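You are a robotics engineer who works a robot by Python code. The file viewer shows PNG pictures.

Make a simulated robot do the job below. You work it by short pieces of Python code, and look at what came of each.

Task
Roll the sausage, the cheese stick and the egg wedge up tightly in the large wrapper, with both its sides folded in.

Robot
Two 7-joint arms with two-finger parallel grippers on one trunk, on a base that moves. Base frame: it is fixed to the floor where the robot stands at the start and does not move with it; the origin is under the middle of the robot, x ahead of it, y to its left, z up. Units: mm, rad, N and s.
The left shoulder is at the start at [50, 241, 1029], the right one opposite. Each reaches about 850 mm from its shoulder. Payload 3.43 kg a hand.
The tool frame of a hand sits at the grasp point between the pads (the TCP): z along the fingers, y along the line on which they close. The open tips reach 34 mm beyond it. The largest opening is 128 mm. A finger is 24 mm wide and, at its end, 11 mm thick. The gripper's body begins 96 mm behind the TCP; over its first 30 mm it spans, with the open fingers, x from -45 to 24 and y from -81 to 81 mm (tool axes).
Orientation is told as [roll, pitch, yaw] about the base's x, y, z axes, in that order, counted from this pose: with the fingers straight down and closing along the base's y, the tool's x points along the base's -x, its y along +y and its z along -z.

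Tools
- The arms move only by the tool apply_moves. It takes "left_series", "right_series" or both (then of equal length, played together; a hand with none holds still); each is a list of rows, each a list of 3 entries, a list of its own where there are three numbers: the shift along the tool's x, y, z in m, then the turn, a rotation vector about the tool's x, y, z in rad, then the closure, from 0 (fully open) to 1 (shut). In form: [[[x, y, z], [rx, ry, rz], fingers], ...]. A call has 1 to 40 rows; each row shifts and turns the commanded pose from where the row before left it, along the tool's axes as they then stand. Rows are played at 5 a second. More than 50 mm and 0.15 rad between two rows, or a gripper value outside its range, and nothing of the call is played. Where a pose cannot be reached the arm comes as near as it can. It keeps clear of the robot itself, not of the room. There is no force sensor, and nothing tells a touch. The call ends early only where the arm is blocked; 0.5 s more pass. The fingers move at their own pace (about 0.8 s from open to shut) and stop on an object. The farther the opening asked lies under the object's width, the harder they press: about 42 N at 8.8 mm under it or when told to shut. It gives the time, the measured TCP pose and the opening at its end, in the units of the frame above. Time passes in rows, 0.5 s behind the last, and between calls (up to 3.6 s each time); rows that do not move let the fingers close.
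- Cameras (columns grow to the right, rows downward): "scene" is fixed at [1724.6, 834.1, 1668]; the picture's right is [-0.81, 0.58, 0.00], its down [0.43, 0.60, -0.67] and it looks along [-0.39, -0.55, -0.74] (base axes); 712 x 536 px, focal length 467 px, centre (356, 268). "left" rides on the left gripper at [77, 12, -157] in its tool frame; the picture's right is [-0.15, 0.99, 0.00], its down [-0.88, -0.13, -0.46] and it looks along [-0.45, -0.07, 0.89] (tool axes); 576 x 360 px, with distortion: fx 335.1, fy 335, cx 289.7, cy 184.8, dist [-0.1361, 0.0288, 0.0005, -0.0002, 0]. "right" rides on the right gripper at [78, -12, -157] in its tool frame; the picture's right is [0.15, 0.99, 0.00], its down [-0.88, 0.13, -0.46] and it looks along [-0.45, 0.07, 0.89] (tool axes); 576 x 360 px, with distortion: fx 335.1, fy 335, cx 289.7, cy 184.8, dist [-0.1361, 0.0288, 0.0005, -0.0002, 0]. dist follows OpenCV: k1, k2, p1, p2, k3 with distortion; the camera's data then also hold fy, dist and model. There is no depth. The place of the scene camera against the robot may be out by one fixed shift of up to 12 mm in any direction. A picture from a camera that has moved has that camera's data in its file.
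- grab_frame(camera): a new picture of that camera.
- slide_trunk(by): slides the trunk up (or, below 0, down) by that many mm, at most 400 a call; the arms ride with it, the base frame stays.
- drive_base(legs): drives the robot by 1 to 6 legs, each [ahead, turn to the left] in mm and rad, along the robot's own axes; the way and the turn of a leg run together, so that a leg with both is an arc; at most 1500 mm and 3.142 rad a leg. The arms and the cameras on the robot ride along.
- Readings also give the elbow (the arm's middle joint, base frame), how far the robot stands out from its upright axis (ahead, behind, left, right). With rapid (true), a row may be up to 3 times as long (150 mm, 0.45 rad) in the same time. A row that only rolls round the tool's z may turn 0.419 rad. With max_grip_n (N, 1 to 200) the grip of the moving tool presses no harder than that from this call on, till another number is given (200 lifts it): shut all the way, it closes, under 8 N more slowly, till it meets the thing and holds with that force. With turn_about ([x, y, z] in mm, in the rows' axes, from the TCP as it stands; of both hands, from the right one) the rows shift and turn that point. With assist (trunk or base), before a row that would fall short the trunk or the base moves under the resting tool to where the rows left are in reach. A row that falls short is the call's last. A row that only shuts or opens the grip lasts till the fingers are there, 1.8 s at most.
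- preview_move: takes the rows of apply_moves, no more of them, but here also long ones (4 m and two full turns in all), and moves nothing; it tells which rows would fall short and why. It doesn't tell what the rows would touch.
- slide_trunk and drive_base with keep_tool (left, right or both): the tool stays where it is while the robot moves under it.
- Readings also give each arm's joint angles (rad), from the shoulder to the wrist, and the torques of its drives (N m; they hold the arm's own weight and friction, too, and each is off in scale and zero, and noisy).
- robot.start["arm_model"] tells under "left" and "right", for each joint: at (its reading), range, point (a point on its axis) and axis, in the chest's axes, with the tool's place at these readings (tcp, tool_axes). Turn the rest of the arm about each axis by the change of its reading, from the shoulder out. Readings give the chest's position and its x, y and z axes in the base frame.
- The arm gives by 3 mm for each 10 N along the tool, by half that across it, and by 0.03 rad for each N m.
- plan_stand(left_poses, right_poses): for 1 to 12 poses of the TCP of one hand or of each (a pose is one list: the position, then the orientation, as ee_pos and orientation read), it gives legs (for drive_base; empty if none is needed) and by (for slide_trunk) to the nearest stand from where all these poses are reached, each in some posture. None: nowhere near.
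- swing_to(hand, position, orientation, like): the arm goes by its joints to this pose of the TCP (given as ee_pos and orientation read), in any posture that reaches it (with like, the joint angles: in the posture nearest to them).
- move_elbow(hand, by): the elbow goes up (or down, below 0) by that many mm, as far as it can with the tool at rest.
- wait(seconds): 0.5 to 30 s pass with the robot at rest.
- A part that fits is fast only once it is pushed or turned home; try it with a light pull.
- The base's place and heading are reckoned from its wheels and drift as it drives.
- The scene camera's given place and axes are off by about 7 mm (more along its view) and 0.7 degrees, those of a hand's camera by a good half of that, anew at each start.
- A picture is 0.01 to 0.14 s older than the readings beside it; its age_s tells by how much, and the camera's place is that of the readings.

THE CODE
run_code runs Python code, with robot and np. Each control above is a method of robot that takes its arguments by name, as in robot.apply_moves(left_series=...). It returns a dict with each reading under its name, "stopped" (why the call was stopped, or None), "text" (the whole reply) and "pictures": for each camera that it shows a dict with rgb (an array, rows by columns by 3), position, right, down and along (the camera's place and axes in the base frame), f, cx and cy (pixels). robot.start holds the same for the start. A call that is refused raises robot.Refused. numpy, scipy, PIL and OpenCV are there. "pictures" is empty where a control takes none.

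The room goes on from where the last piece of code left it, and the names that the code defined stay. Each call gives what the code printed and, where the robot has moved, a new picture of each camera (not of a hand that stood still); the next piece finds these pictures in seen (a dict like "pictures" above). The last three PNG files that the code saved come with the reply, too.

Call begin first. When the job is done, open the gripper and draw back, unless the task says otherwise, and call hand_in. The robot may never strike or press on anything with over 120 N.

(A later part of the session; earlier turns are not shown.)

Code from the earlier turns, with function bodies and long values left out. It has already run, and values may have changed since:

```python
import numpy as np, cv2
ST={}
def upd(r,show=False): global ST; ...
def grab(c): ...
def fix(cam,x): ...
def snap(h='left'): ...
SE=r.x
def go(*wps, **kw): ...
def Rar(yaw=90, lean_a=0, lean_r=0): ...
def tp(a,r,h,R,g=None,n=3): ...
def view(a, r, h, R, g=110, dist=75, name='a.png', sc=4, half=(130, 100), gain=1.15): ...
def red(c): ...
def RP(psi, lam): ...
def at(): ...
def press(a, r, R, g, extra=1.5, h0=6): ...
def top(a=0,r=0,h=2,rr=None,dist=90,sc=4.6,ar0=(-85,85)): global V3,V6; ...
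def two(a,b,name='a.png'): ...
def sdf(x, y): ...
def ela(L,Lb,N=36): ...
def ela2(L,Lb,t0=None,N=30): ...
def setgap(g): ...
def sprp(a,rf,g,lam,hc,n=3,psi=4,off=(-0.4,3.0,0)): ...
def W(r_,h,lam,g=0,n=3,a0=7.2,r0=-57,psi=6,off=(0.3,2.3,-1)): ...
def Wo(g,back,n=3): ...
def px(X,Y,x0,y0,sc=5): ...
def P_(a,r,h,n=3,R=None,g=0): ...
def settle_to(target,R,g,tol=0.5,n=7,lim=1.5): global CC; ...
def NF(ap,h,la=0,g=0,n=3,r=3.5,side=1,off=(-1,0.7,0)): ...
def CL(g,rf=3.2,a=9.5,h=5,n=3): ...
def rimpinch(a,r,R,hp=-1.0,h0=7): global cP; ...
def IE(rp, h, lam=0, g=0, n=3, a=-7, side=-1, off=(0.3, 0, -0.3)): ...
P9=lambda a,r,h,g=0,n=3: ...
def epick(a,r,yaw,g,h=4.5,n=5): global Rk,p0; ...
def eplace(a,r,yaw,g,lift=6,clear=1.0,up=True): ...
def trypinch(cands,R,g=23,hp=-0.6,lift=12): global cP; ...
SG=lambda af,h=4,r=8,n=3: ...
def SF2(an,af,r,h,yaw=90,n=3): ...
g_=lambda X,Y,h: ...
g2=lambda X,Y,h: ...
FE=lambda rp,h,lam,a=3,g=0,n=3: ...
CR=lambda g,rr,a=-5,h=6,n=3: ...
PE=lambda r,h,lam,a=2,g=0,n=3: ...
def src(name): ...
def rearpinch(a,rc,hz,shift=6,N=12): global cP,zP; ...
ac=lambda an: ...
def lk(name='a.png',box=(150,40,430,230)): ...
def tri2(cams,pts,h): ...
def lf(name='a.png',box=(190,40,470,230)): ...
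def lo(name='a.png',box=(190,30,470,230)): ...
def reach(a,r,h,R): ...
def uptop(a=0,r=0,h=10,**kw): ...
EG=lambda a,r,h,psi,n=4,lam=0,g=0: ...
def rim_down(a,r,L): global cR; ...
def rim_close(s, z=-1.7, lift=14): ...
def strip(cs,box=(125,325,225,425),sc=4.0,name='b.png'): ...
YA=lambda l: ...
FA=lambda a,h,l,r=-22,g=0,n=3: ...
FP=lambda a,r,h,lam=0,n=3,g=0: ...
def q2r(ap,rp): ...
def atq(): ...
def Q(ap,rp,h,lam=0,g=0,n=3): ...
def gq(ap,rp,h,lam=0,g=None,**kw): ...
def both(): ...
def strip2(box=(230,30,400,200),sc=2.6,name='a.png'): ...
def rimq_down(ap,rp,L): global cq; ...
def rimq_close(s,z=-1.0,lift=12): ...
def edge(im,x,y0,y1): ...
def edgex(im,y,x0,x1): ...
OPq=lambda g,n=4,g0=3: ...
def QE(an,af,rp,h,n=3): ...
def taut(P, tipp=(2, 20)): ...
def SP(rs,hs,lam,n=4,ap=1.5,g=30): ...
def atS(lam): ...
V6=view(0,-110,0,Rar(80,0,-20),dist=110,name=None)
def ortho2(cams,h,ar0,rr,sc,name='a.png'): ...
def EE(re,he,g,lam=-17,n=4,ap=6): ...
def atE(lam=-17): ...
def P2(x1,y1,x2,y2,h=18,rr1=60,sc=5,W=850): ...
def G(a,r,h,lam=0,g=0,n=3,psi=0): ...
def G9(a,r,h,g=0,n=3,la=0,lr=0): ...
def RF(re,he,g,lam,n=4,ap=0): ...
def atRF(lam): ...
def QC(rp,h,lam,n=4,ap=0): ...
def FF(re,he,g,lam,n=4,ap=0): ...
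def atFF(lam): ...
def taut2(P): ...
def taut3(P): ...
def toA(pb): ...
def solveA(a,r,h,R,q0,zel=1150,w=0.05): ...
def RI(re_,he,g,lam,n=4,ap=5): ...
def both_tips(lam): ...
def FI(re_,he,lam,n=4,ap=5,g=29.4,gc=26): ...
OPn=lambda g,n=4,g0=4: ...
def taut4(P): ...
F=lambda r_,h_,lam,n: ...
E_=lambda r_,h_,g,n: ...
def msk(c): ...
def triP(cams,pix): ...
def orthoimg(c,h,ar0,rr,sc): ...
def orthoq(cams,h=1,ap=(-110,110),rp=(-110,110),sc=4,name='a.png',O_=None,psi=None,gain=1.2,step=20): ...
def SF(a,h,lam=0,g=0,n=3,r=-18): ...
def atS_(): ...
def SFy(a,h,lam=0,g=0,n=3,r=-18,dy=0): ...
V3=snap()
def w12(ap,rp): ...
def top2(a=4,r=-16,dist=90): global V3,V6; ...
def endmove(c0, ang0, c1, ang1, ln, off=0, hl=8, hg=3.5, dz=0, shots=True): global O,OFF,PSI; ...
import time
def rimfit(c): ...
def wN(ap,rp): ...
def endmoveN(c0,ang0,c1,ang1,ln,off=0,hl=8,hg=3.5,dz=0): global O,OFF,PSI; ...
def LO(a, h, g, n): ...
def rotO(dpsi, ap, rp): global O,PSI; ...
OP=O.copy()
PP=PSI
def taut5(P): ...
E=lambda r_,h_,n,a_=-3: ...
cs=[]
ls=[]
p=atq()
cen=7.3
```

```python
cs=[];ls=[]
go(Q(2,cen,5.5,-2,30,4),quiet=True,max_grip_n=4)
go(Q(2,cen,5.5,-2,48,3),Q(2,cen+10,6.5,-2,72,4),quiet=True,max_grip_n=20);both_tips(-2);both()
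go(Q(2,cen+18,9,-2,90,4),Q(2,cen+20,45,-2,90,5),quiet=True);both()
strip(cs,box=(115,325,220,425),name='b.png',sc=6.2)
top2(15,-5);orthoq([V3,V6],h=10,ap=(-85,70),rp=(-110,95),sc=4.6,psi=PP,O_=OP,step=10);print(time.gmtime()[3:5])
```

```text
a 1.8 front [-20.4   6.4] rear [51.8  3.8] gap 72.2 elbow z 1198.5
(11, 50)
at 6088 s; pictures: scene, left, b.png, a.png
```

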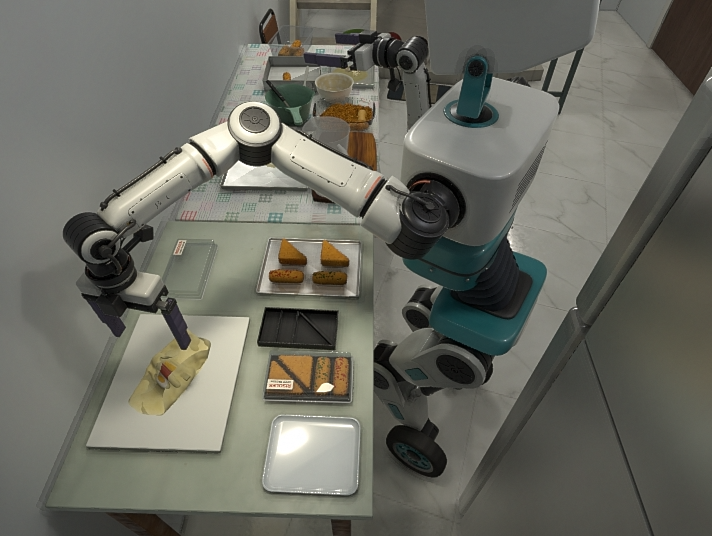

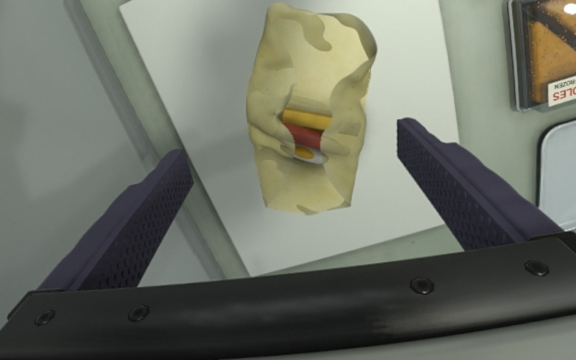

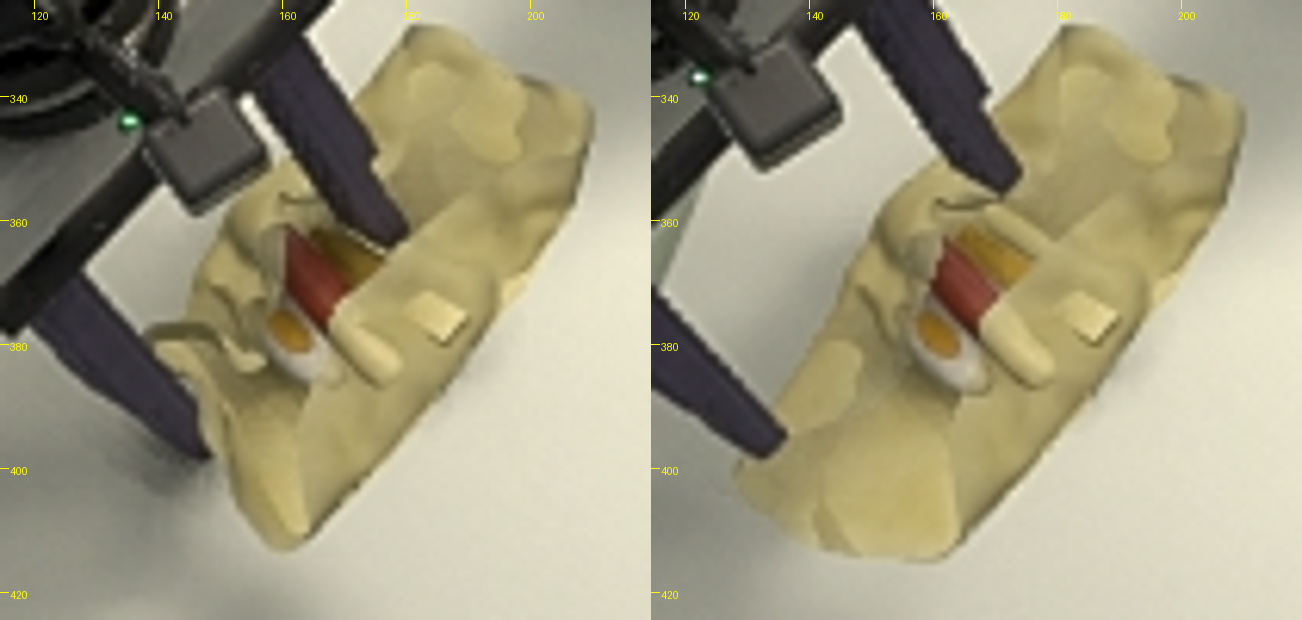

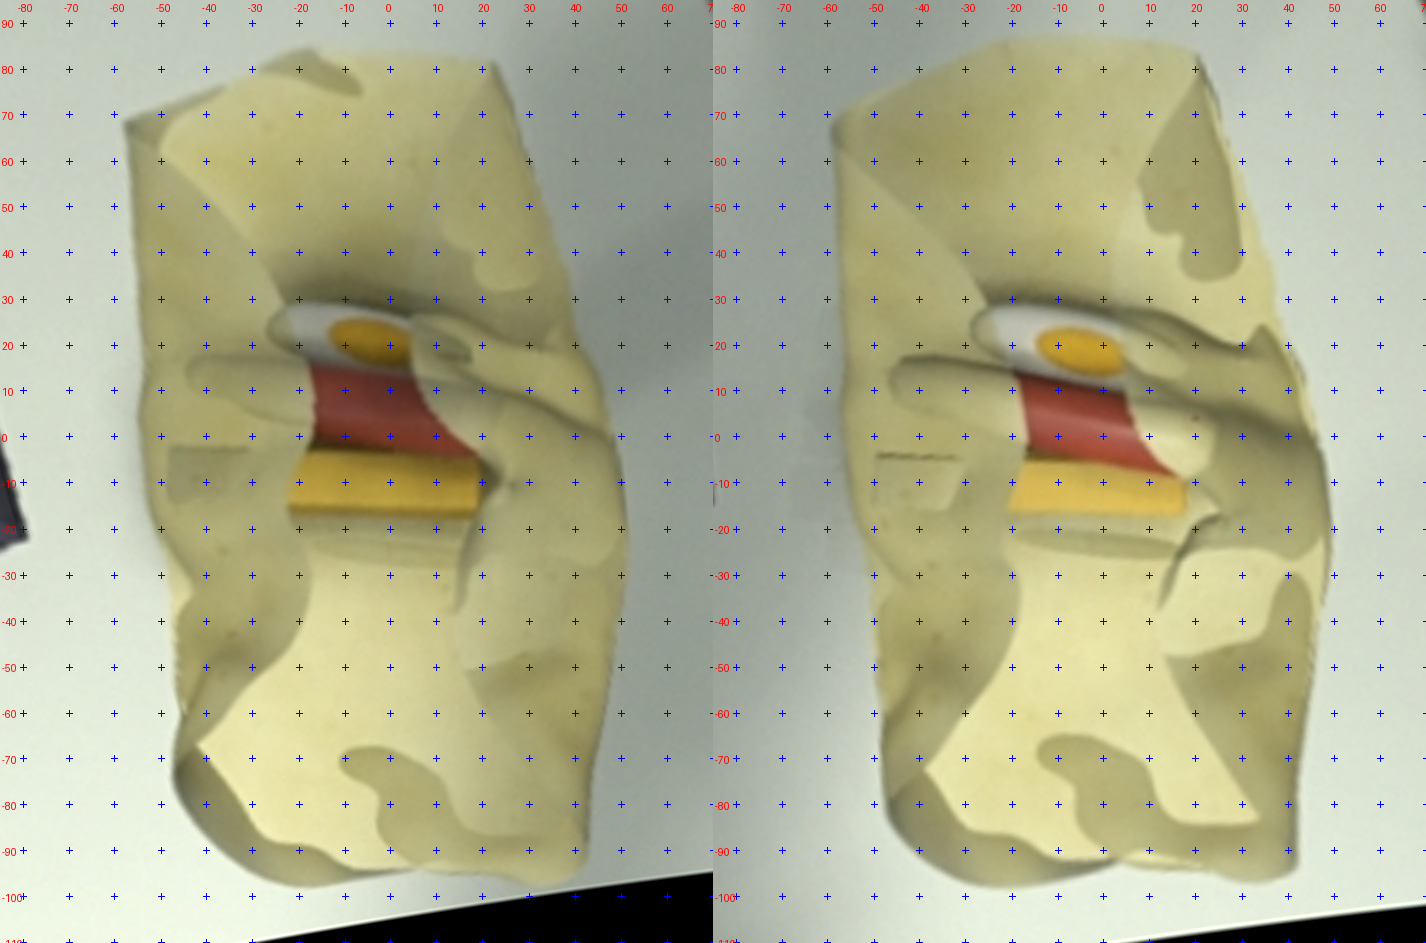

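```python
O=OP.copy();PSI=PP+90
x=q2r(52,8)
go(tp(x[0],x[1],60,RP(PSI,-6),20,6),quiet=True,max_grip_n=200,astep=0.14);setgap(0)
gq(52,10,25,-6,0,n=3,it=2)
cs=[];ls=[]
go(SF(-10,10,-6,0,3,52),SF(-7,5,-6,0,3,52),quiet=True);print(np.round(atS_(),1))
go(SF(12,5.5,-8,0,5,52),SF(28,8,-8,0,4,52),quiet=True);print(np.round(atS_(),1));both()
go(SF(44,9,-8,0,4,50),quiet=True);print(np.round(atS_(),1));both()
go(SF(58,10,-6,0,4,42),quiet=True);print(np.round(atS_(),1));both()
strip(ls,box=(190,0,430,230),sc=2.4,name='a.png');strip(cs,box=(115,315,230,425),name='b.png',sc=5)
```

```text
gap set 0.0
at [21.9 40.4 24.6] off [8.7 7.7 1.7] gap 0.0
 q [50.3 10.7 24.6]
[-7.4 52.1  5.9  0. ]
[27.1 52.6  8.2  0. ]
[43.9 49.8  9.4  0. ]
[58.3 41.4 10.6  0. ]
at 6099 s; pictures: scene, left, a.png, b.png
```

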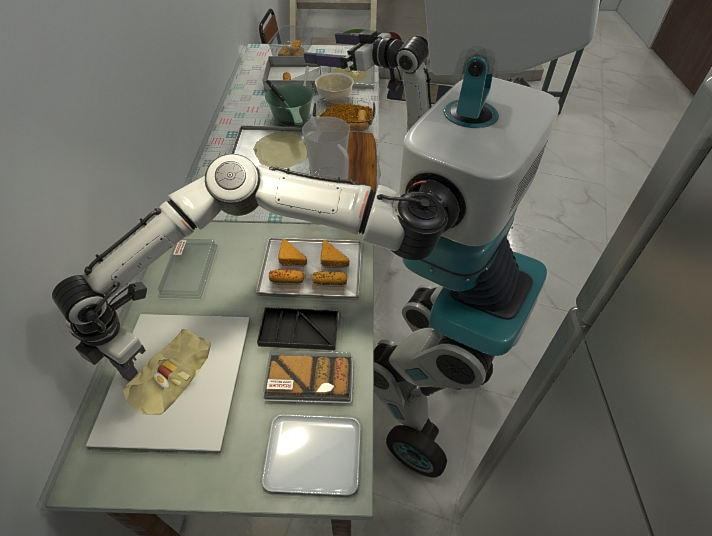

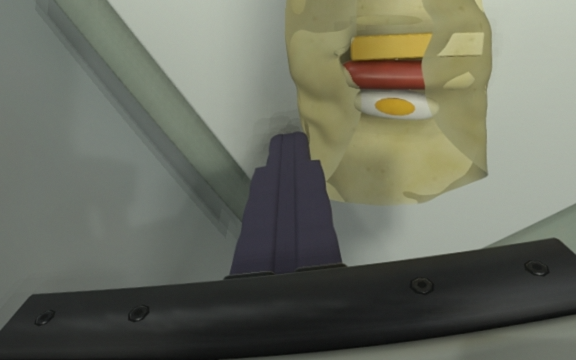

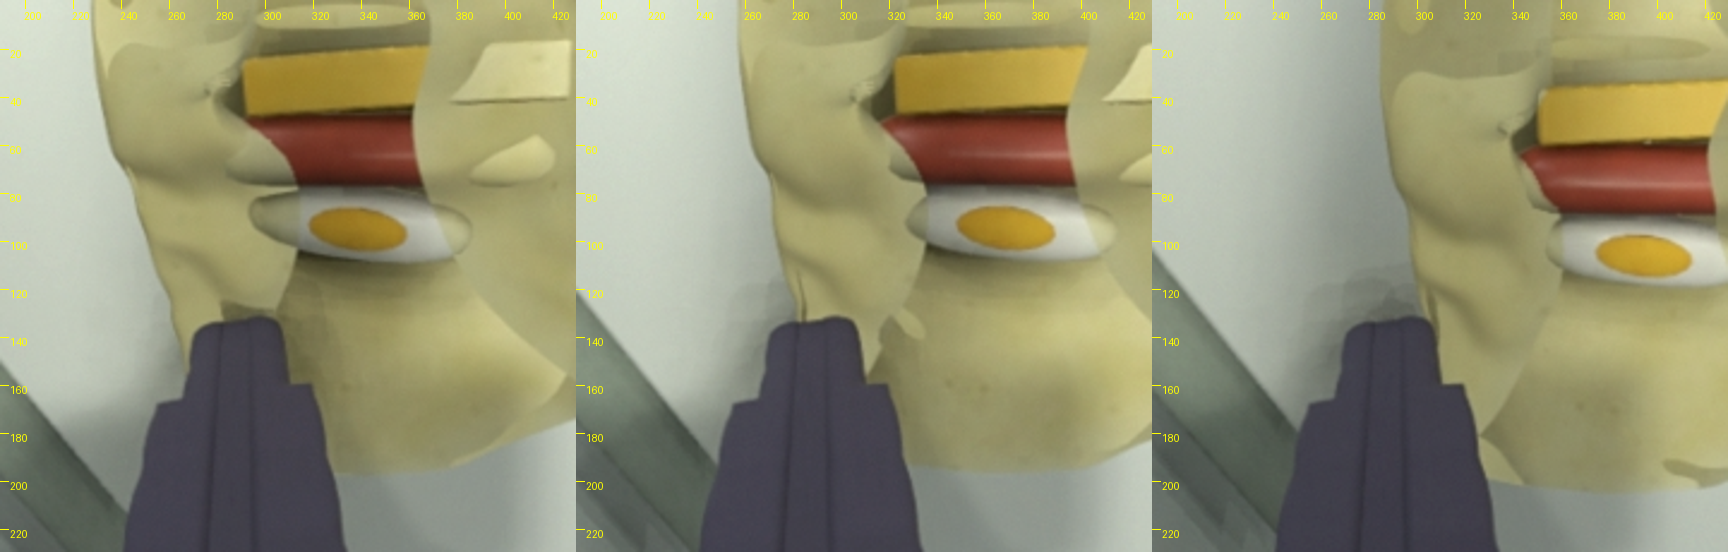

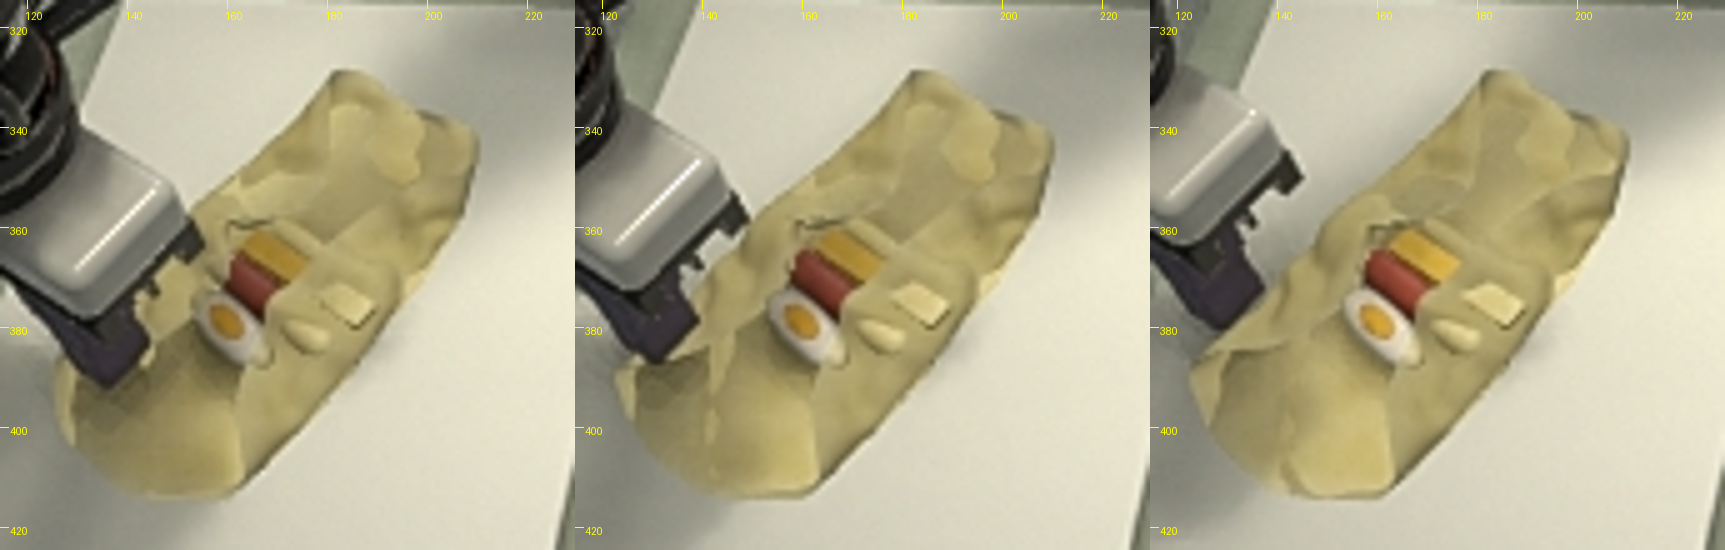

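```python
go(SF(58,45,-3,0,4,42),quiet=True)
top2(15,-5);orthoq([V3,V6,fix(grab('scene'),SE)],h=3,ap=(-70,70),rp=(-110,95),sc=4.4,psi=PP,O_=OP,step=10)
```

```text
at 6105 s; pictures: scene, left, a.png
```

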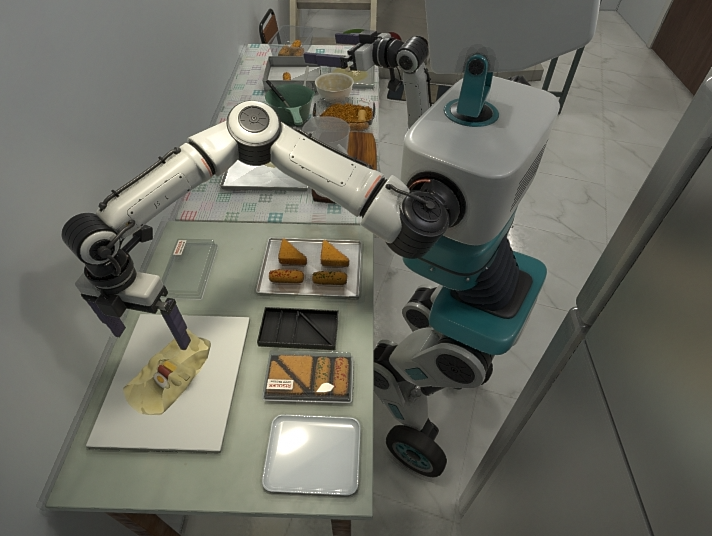

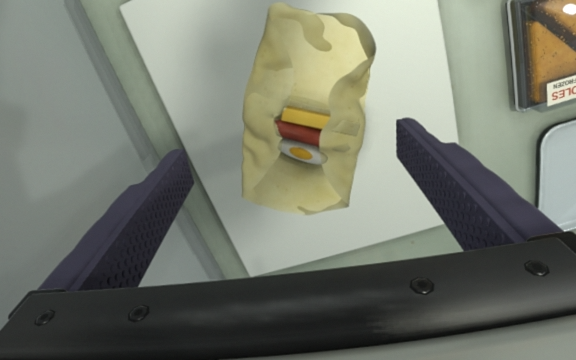

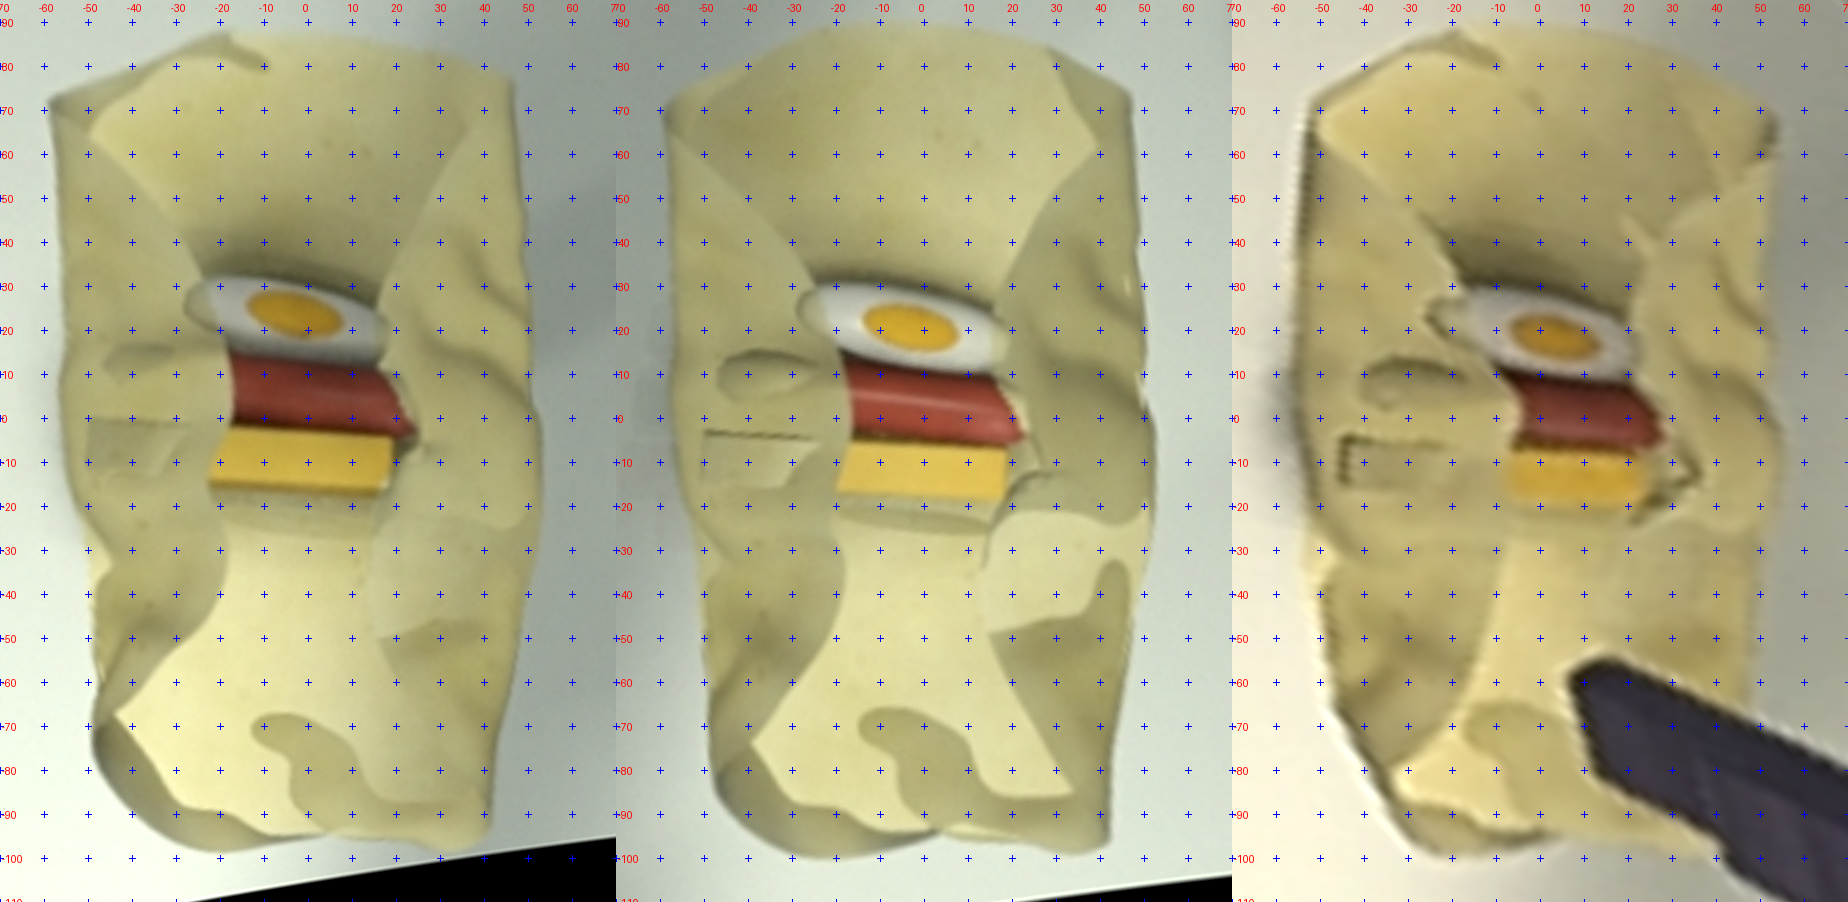

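```python
O=OP.copy();PSI=PP+90
x=q2r(46,-5)
go(tp(x[0],x[1],60,RP(PSI,-3),20,6),quiet=True,max_grip_n=200,astep=0.14);setgap(0)
gq(47,-3,25,-3,0,n=3,it=2);gq(47,-3,10,-3,0,n=3,it=2)
cs=[];ls=[]
go(SF(4,3.4,-3,0,3,47),SF(14,3.2,-3,0,4,46),quiet=True);print(np.round(atS_(),1));both()
go(SF(26,6,-4,0,4,45),SF(38,9,-5,0,4,45),quiet=True);print(np.round(atS_(),1));both()
go(SF(52,9,-5,0,4,42),SF(62,8,-5,0,4,30),quiet=True);print(np.round(atS_(),1));both()
strip(ls,box=(190,0,430,230),sc=2.4,name='a.png');strip(cs,box=(115,315,230,425),name='b.png',sc=5)
```

```text
gap set 0.0
at [34.3 33.4 25.5] off [8.9 7.9 2.2] gap 0.0
 q [47.3 -3.2 25.5]
at [33.5 31.7  9.4] off [8.1 8.1 1.9] gap 0.0
 q [45.4 -2.9  9.4]
[14.8 45.2  4.   0. ]
[40.5 44.6  9.7  0. ]
[63.2 30.9  7.4  0. ]
at 6116 s; pictures: scene, left, a.png, b.png
```

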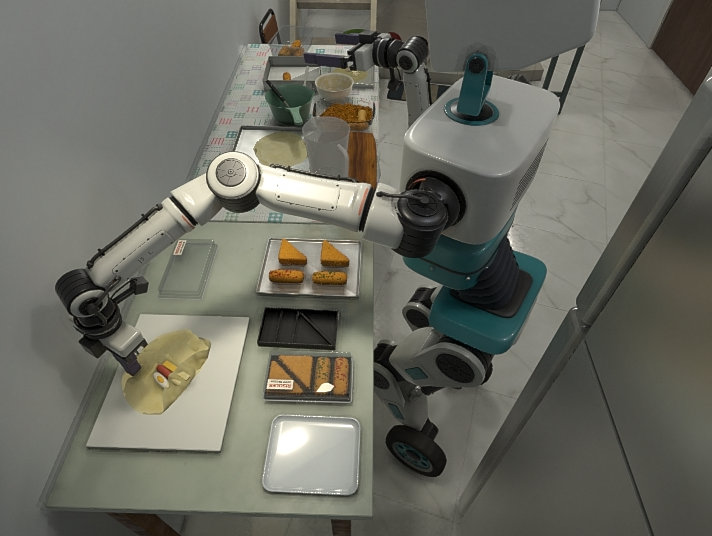

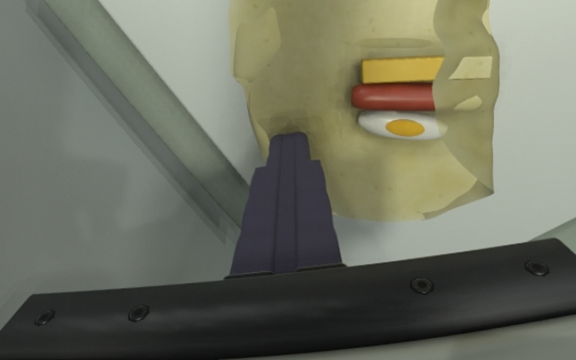

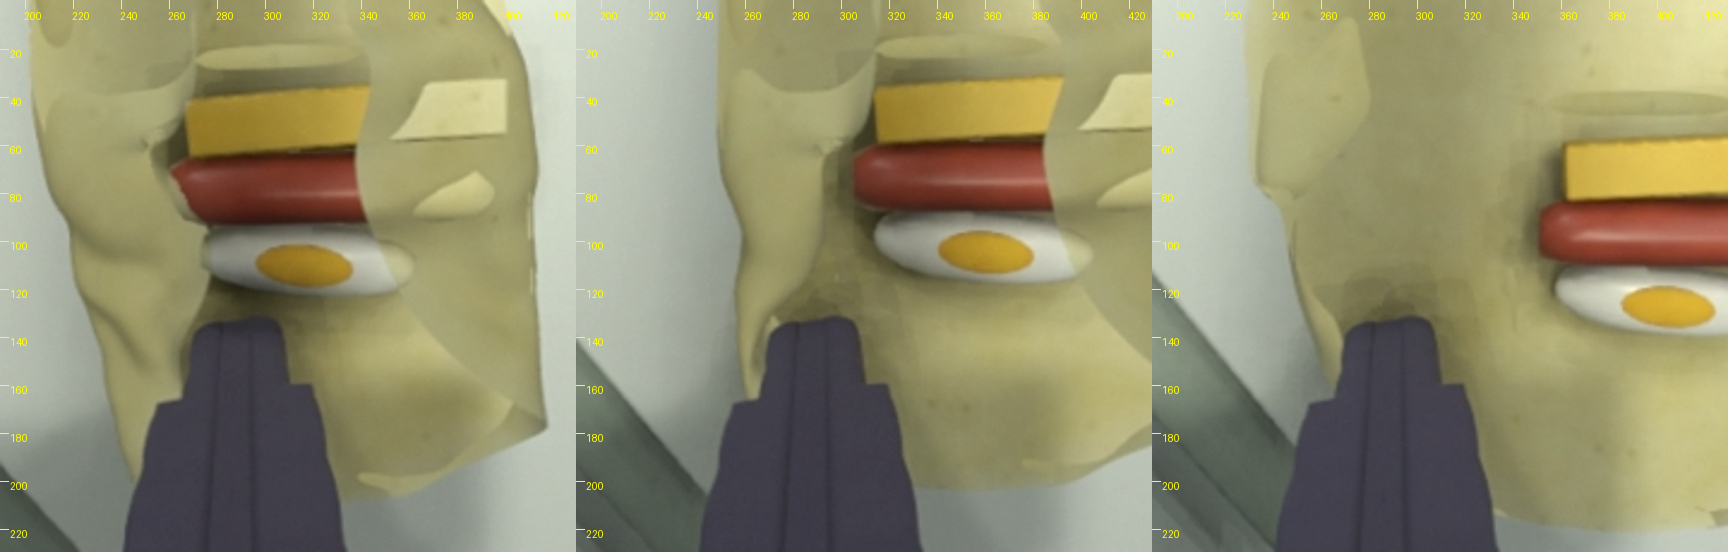

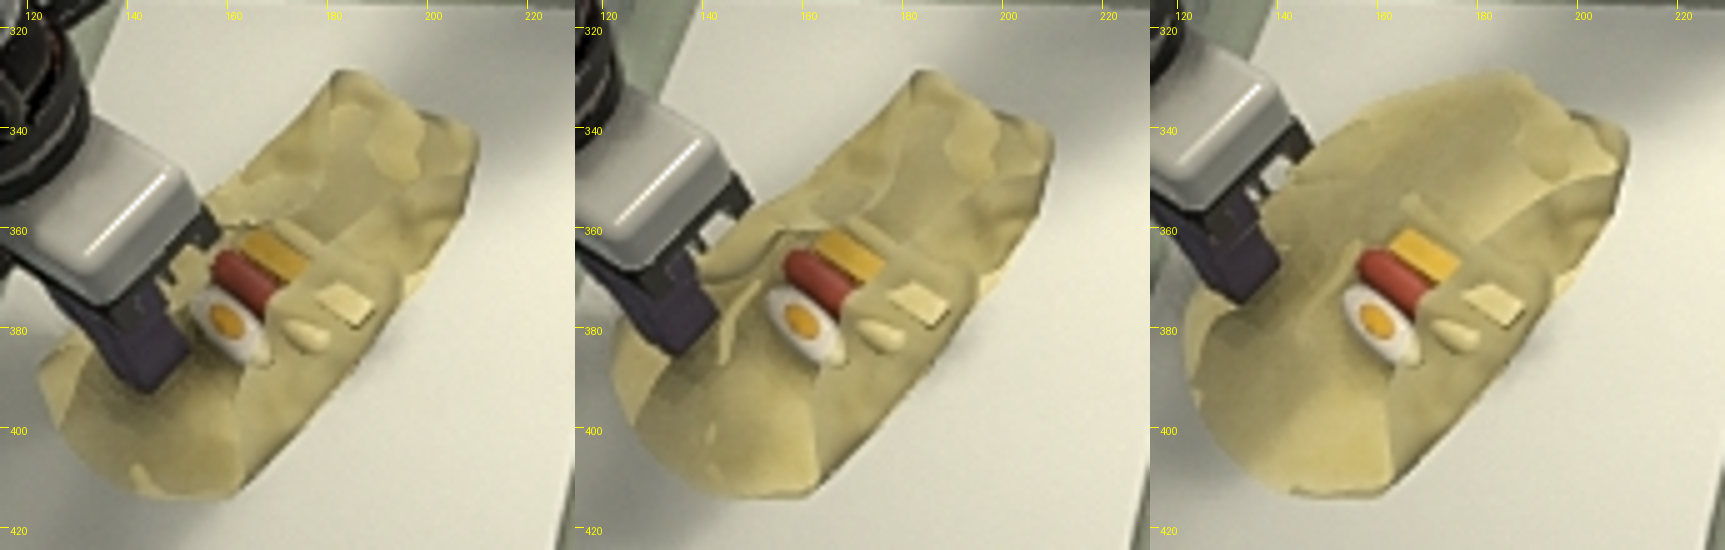

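```python
cs=[];ls=[]
go(SF(66,5,-3,0,3,16),SF(80,4.5,-2,0,4,12),SF(84,8,0,0,2,12),SF(80,40,0,0,3,12),quiet=True);both()
go(SF(-8,40,3,0,8,47),quiet=True)
gq(47,8,22,3,0,n=3,it=2);gq(47,8,10,3,0,n=3,it=2)
go(SF(-9,3.6,3,0,3,47),SF(-20,3.2,3,0,4,46.5),quiet=True);print(np.round(atS_(),1))
go(SF(-33,6,4,0,4,46),SF(-46,9,5,0,4,45),quiet=True);print(np.round(atS_(),1));both()
go(SF(-60,9,5,0,4,42),SF(-71,8,5,0,4,28),quiet=True);print(np.round(atS_(),1));both()
strip(ls,box=(150,0,400,230),sc=2.4,name='a.png');strip(cs,box=(115,315,240,425),name='b.png',sc=4.8)
```

```text
at [25.  35.9 21. ] off [9.5 8.4 1.6] gap 0.0
 q [46.9  6.5 21. ]
at [23.3 36.7 10.2] off [9.2 8.7 1.8] gap 0.0
 q [47.2  8.3 10.2]
[-19.9  46.1   4.5   0. ]
[-45.5  44.6  11.1   0. ]
[-70.7  28.7   9.6   0. ]
at 6129 s; pictures: scene, left, a.png, b.png
```

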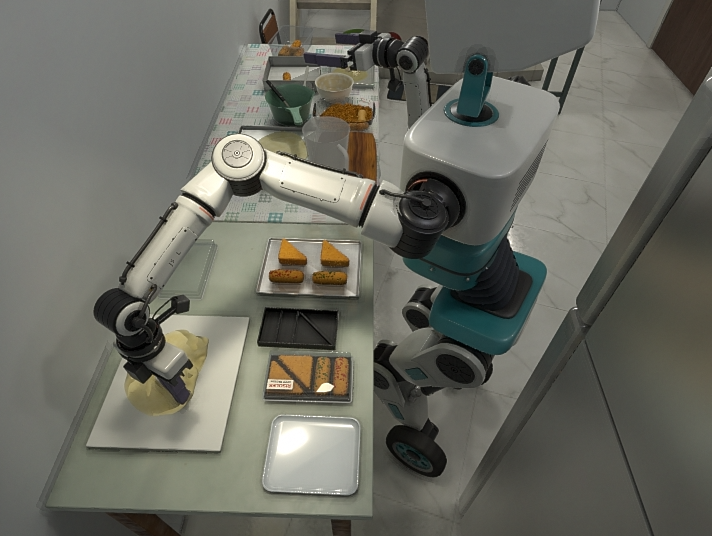

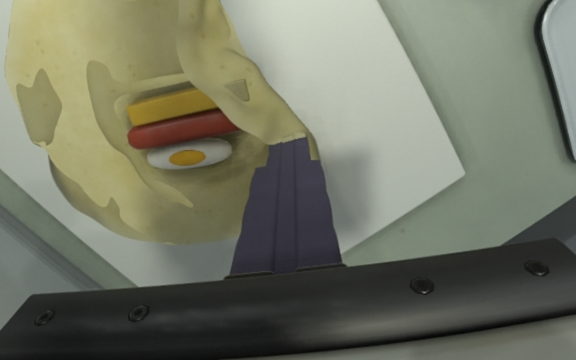

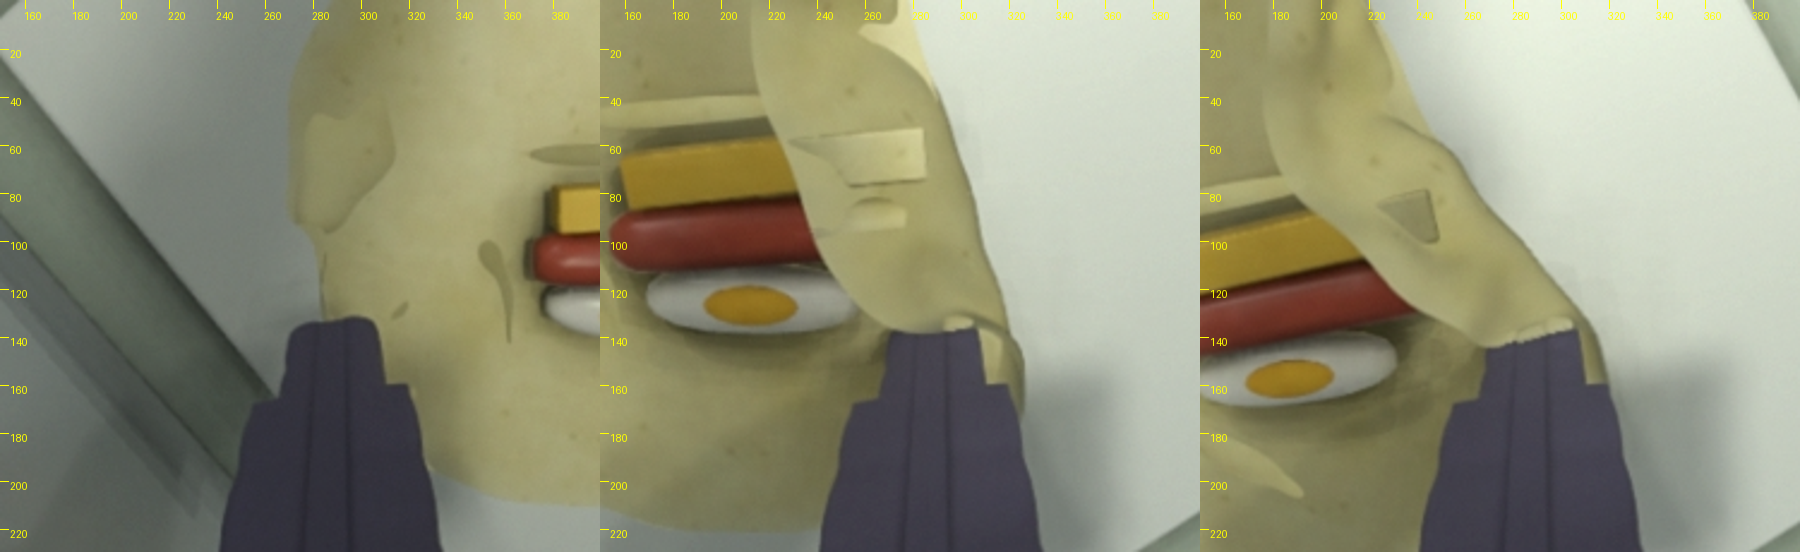

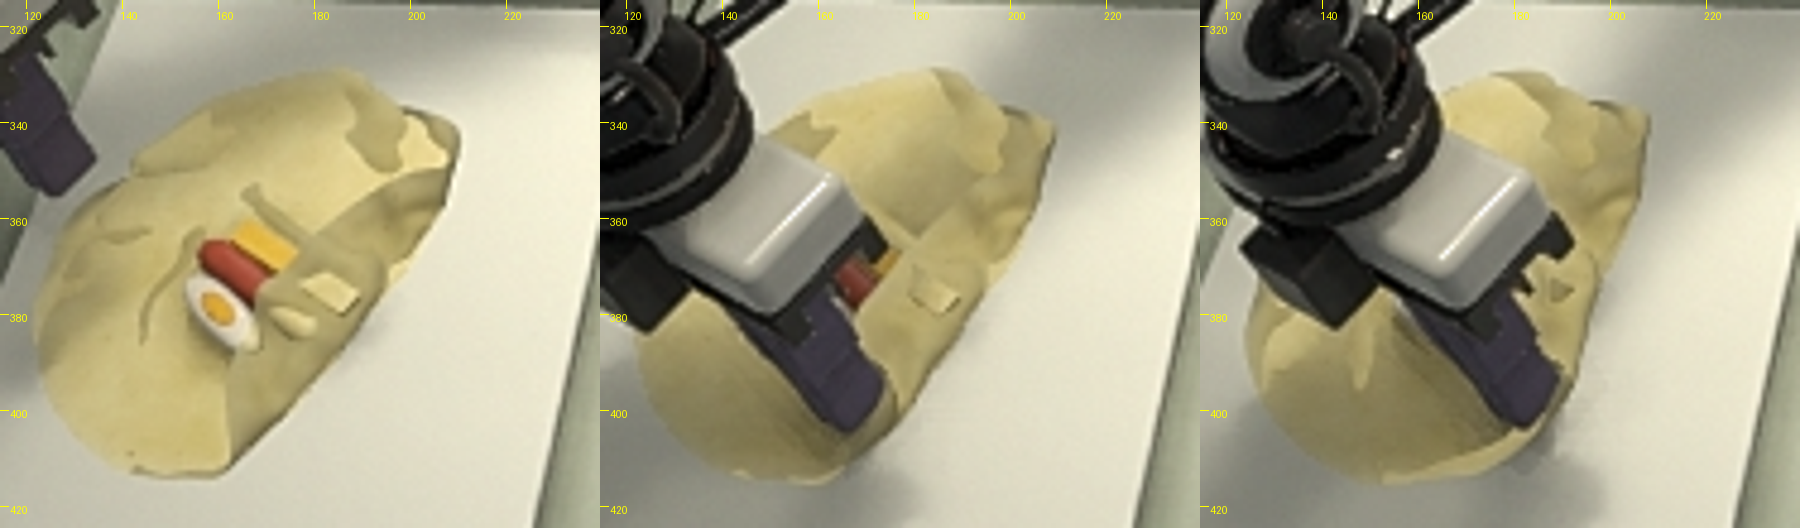

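```python
cs=[];ls=[]
go(SF(-68,18,8,0,3,23),quiet=True);print(np.round(atS_(),1));both()
go(SF(-72,22,10,0,3,13),quiet=True);print(np.round(atS_(),1));both()
go(SF(-82,20,10,0,4,4),quiet=True);print(np.round(atS_(),1));both()
strip(ls,box=(150,0,400,230),sc=2.4,name='a.png');strip(cs,box=(115,315,240,425),name='b.png',sc=4.8)
```

```text
[-67.5  23.6  19.9   0. ]
[-72.9  13.1  23.4   0. ]
[-81.5   3.6  23.3   0. ]
at 6132 s; pictures: scene, left, a.png, b.png
```

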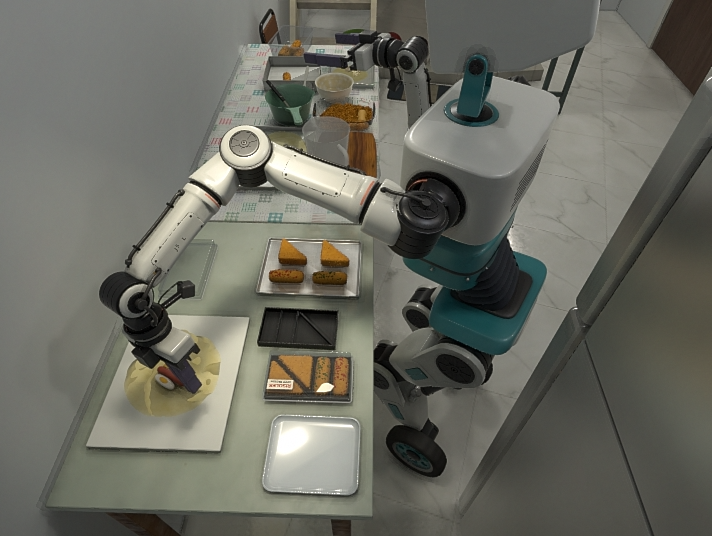

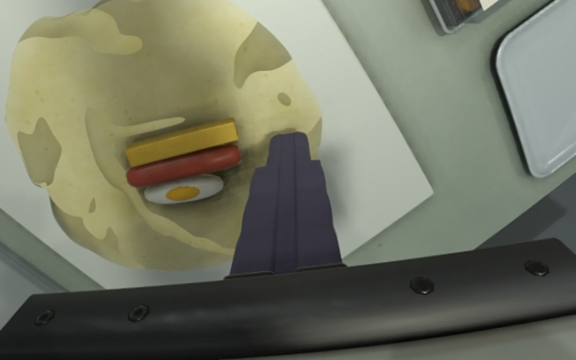

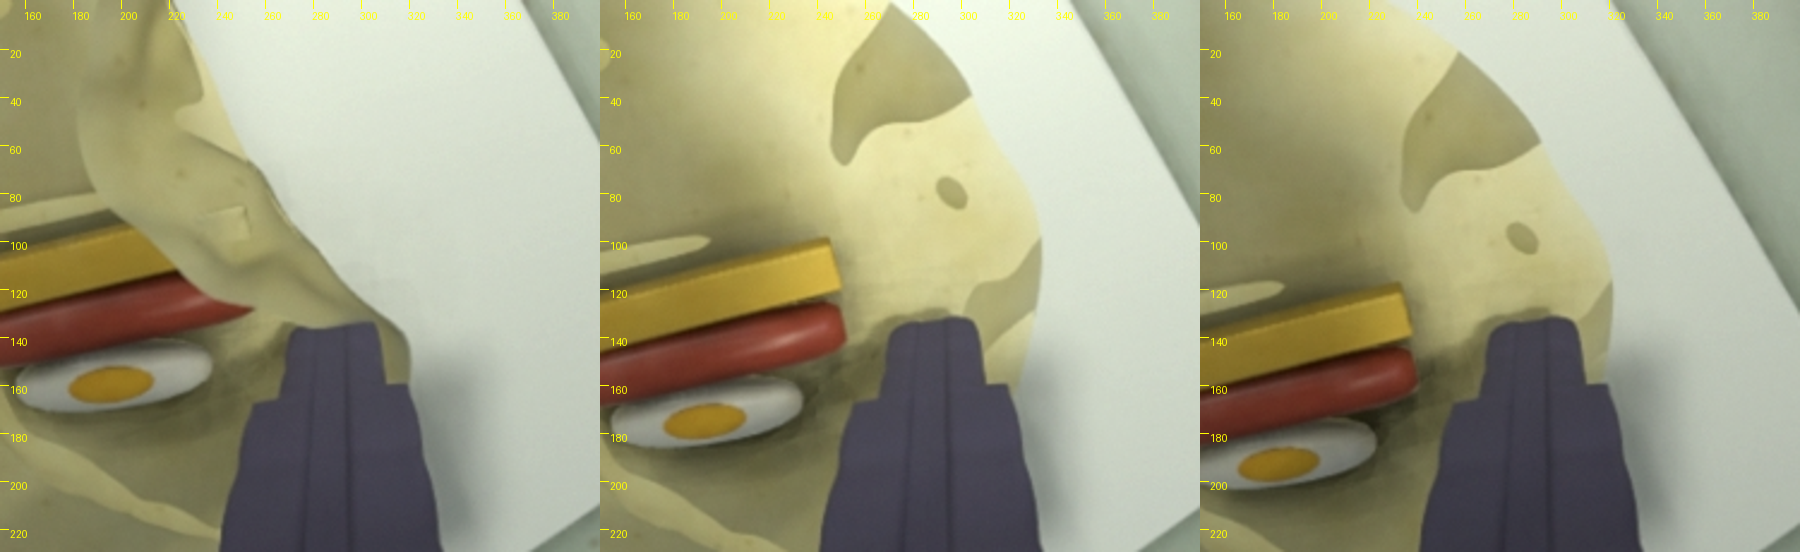

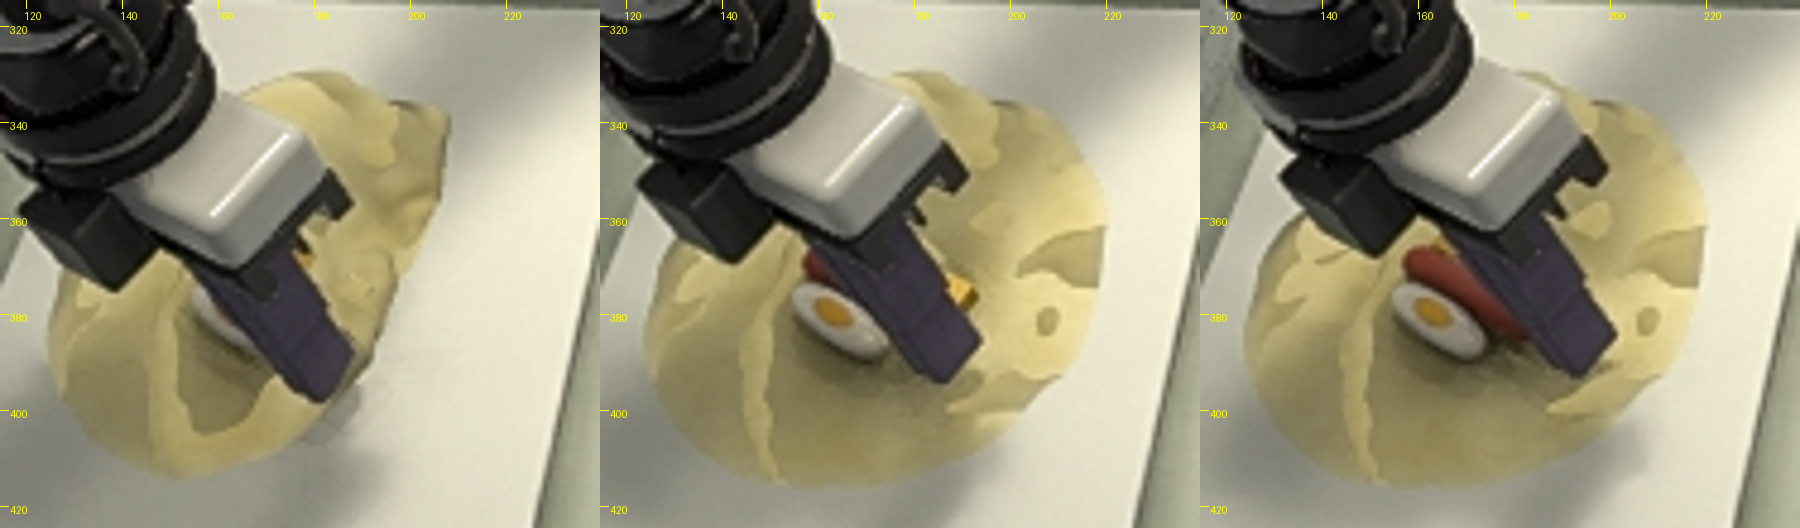

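```python
go(SF(-78,50,5,0,4,4),quiet=True)
Vb=view(8,-20,0,Rar(90,0,-12),g=127,dist=130,name=None);upd(robot.wait(seconds=0.5));Vb=snap();rimfit(Vb)
top2(8,-5);orthoq([Vb,V6],h=1.3,ap=(-115,105),rp=(-110,100),sc=4,psi=PP,O_=OP,step=20)
orthoq([V3,V6],h=9,ap=(-65,45),rp=(-35,45),sc=8,psi=PP,O_=OP,step=10,name='b.png')
```

```text
world [  8.   -14.14  94.69] w12 2.931373537029007 3.034909090295942
at 6141 s; pictures: scene, left, a.png, b.png
```

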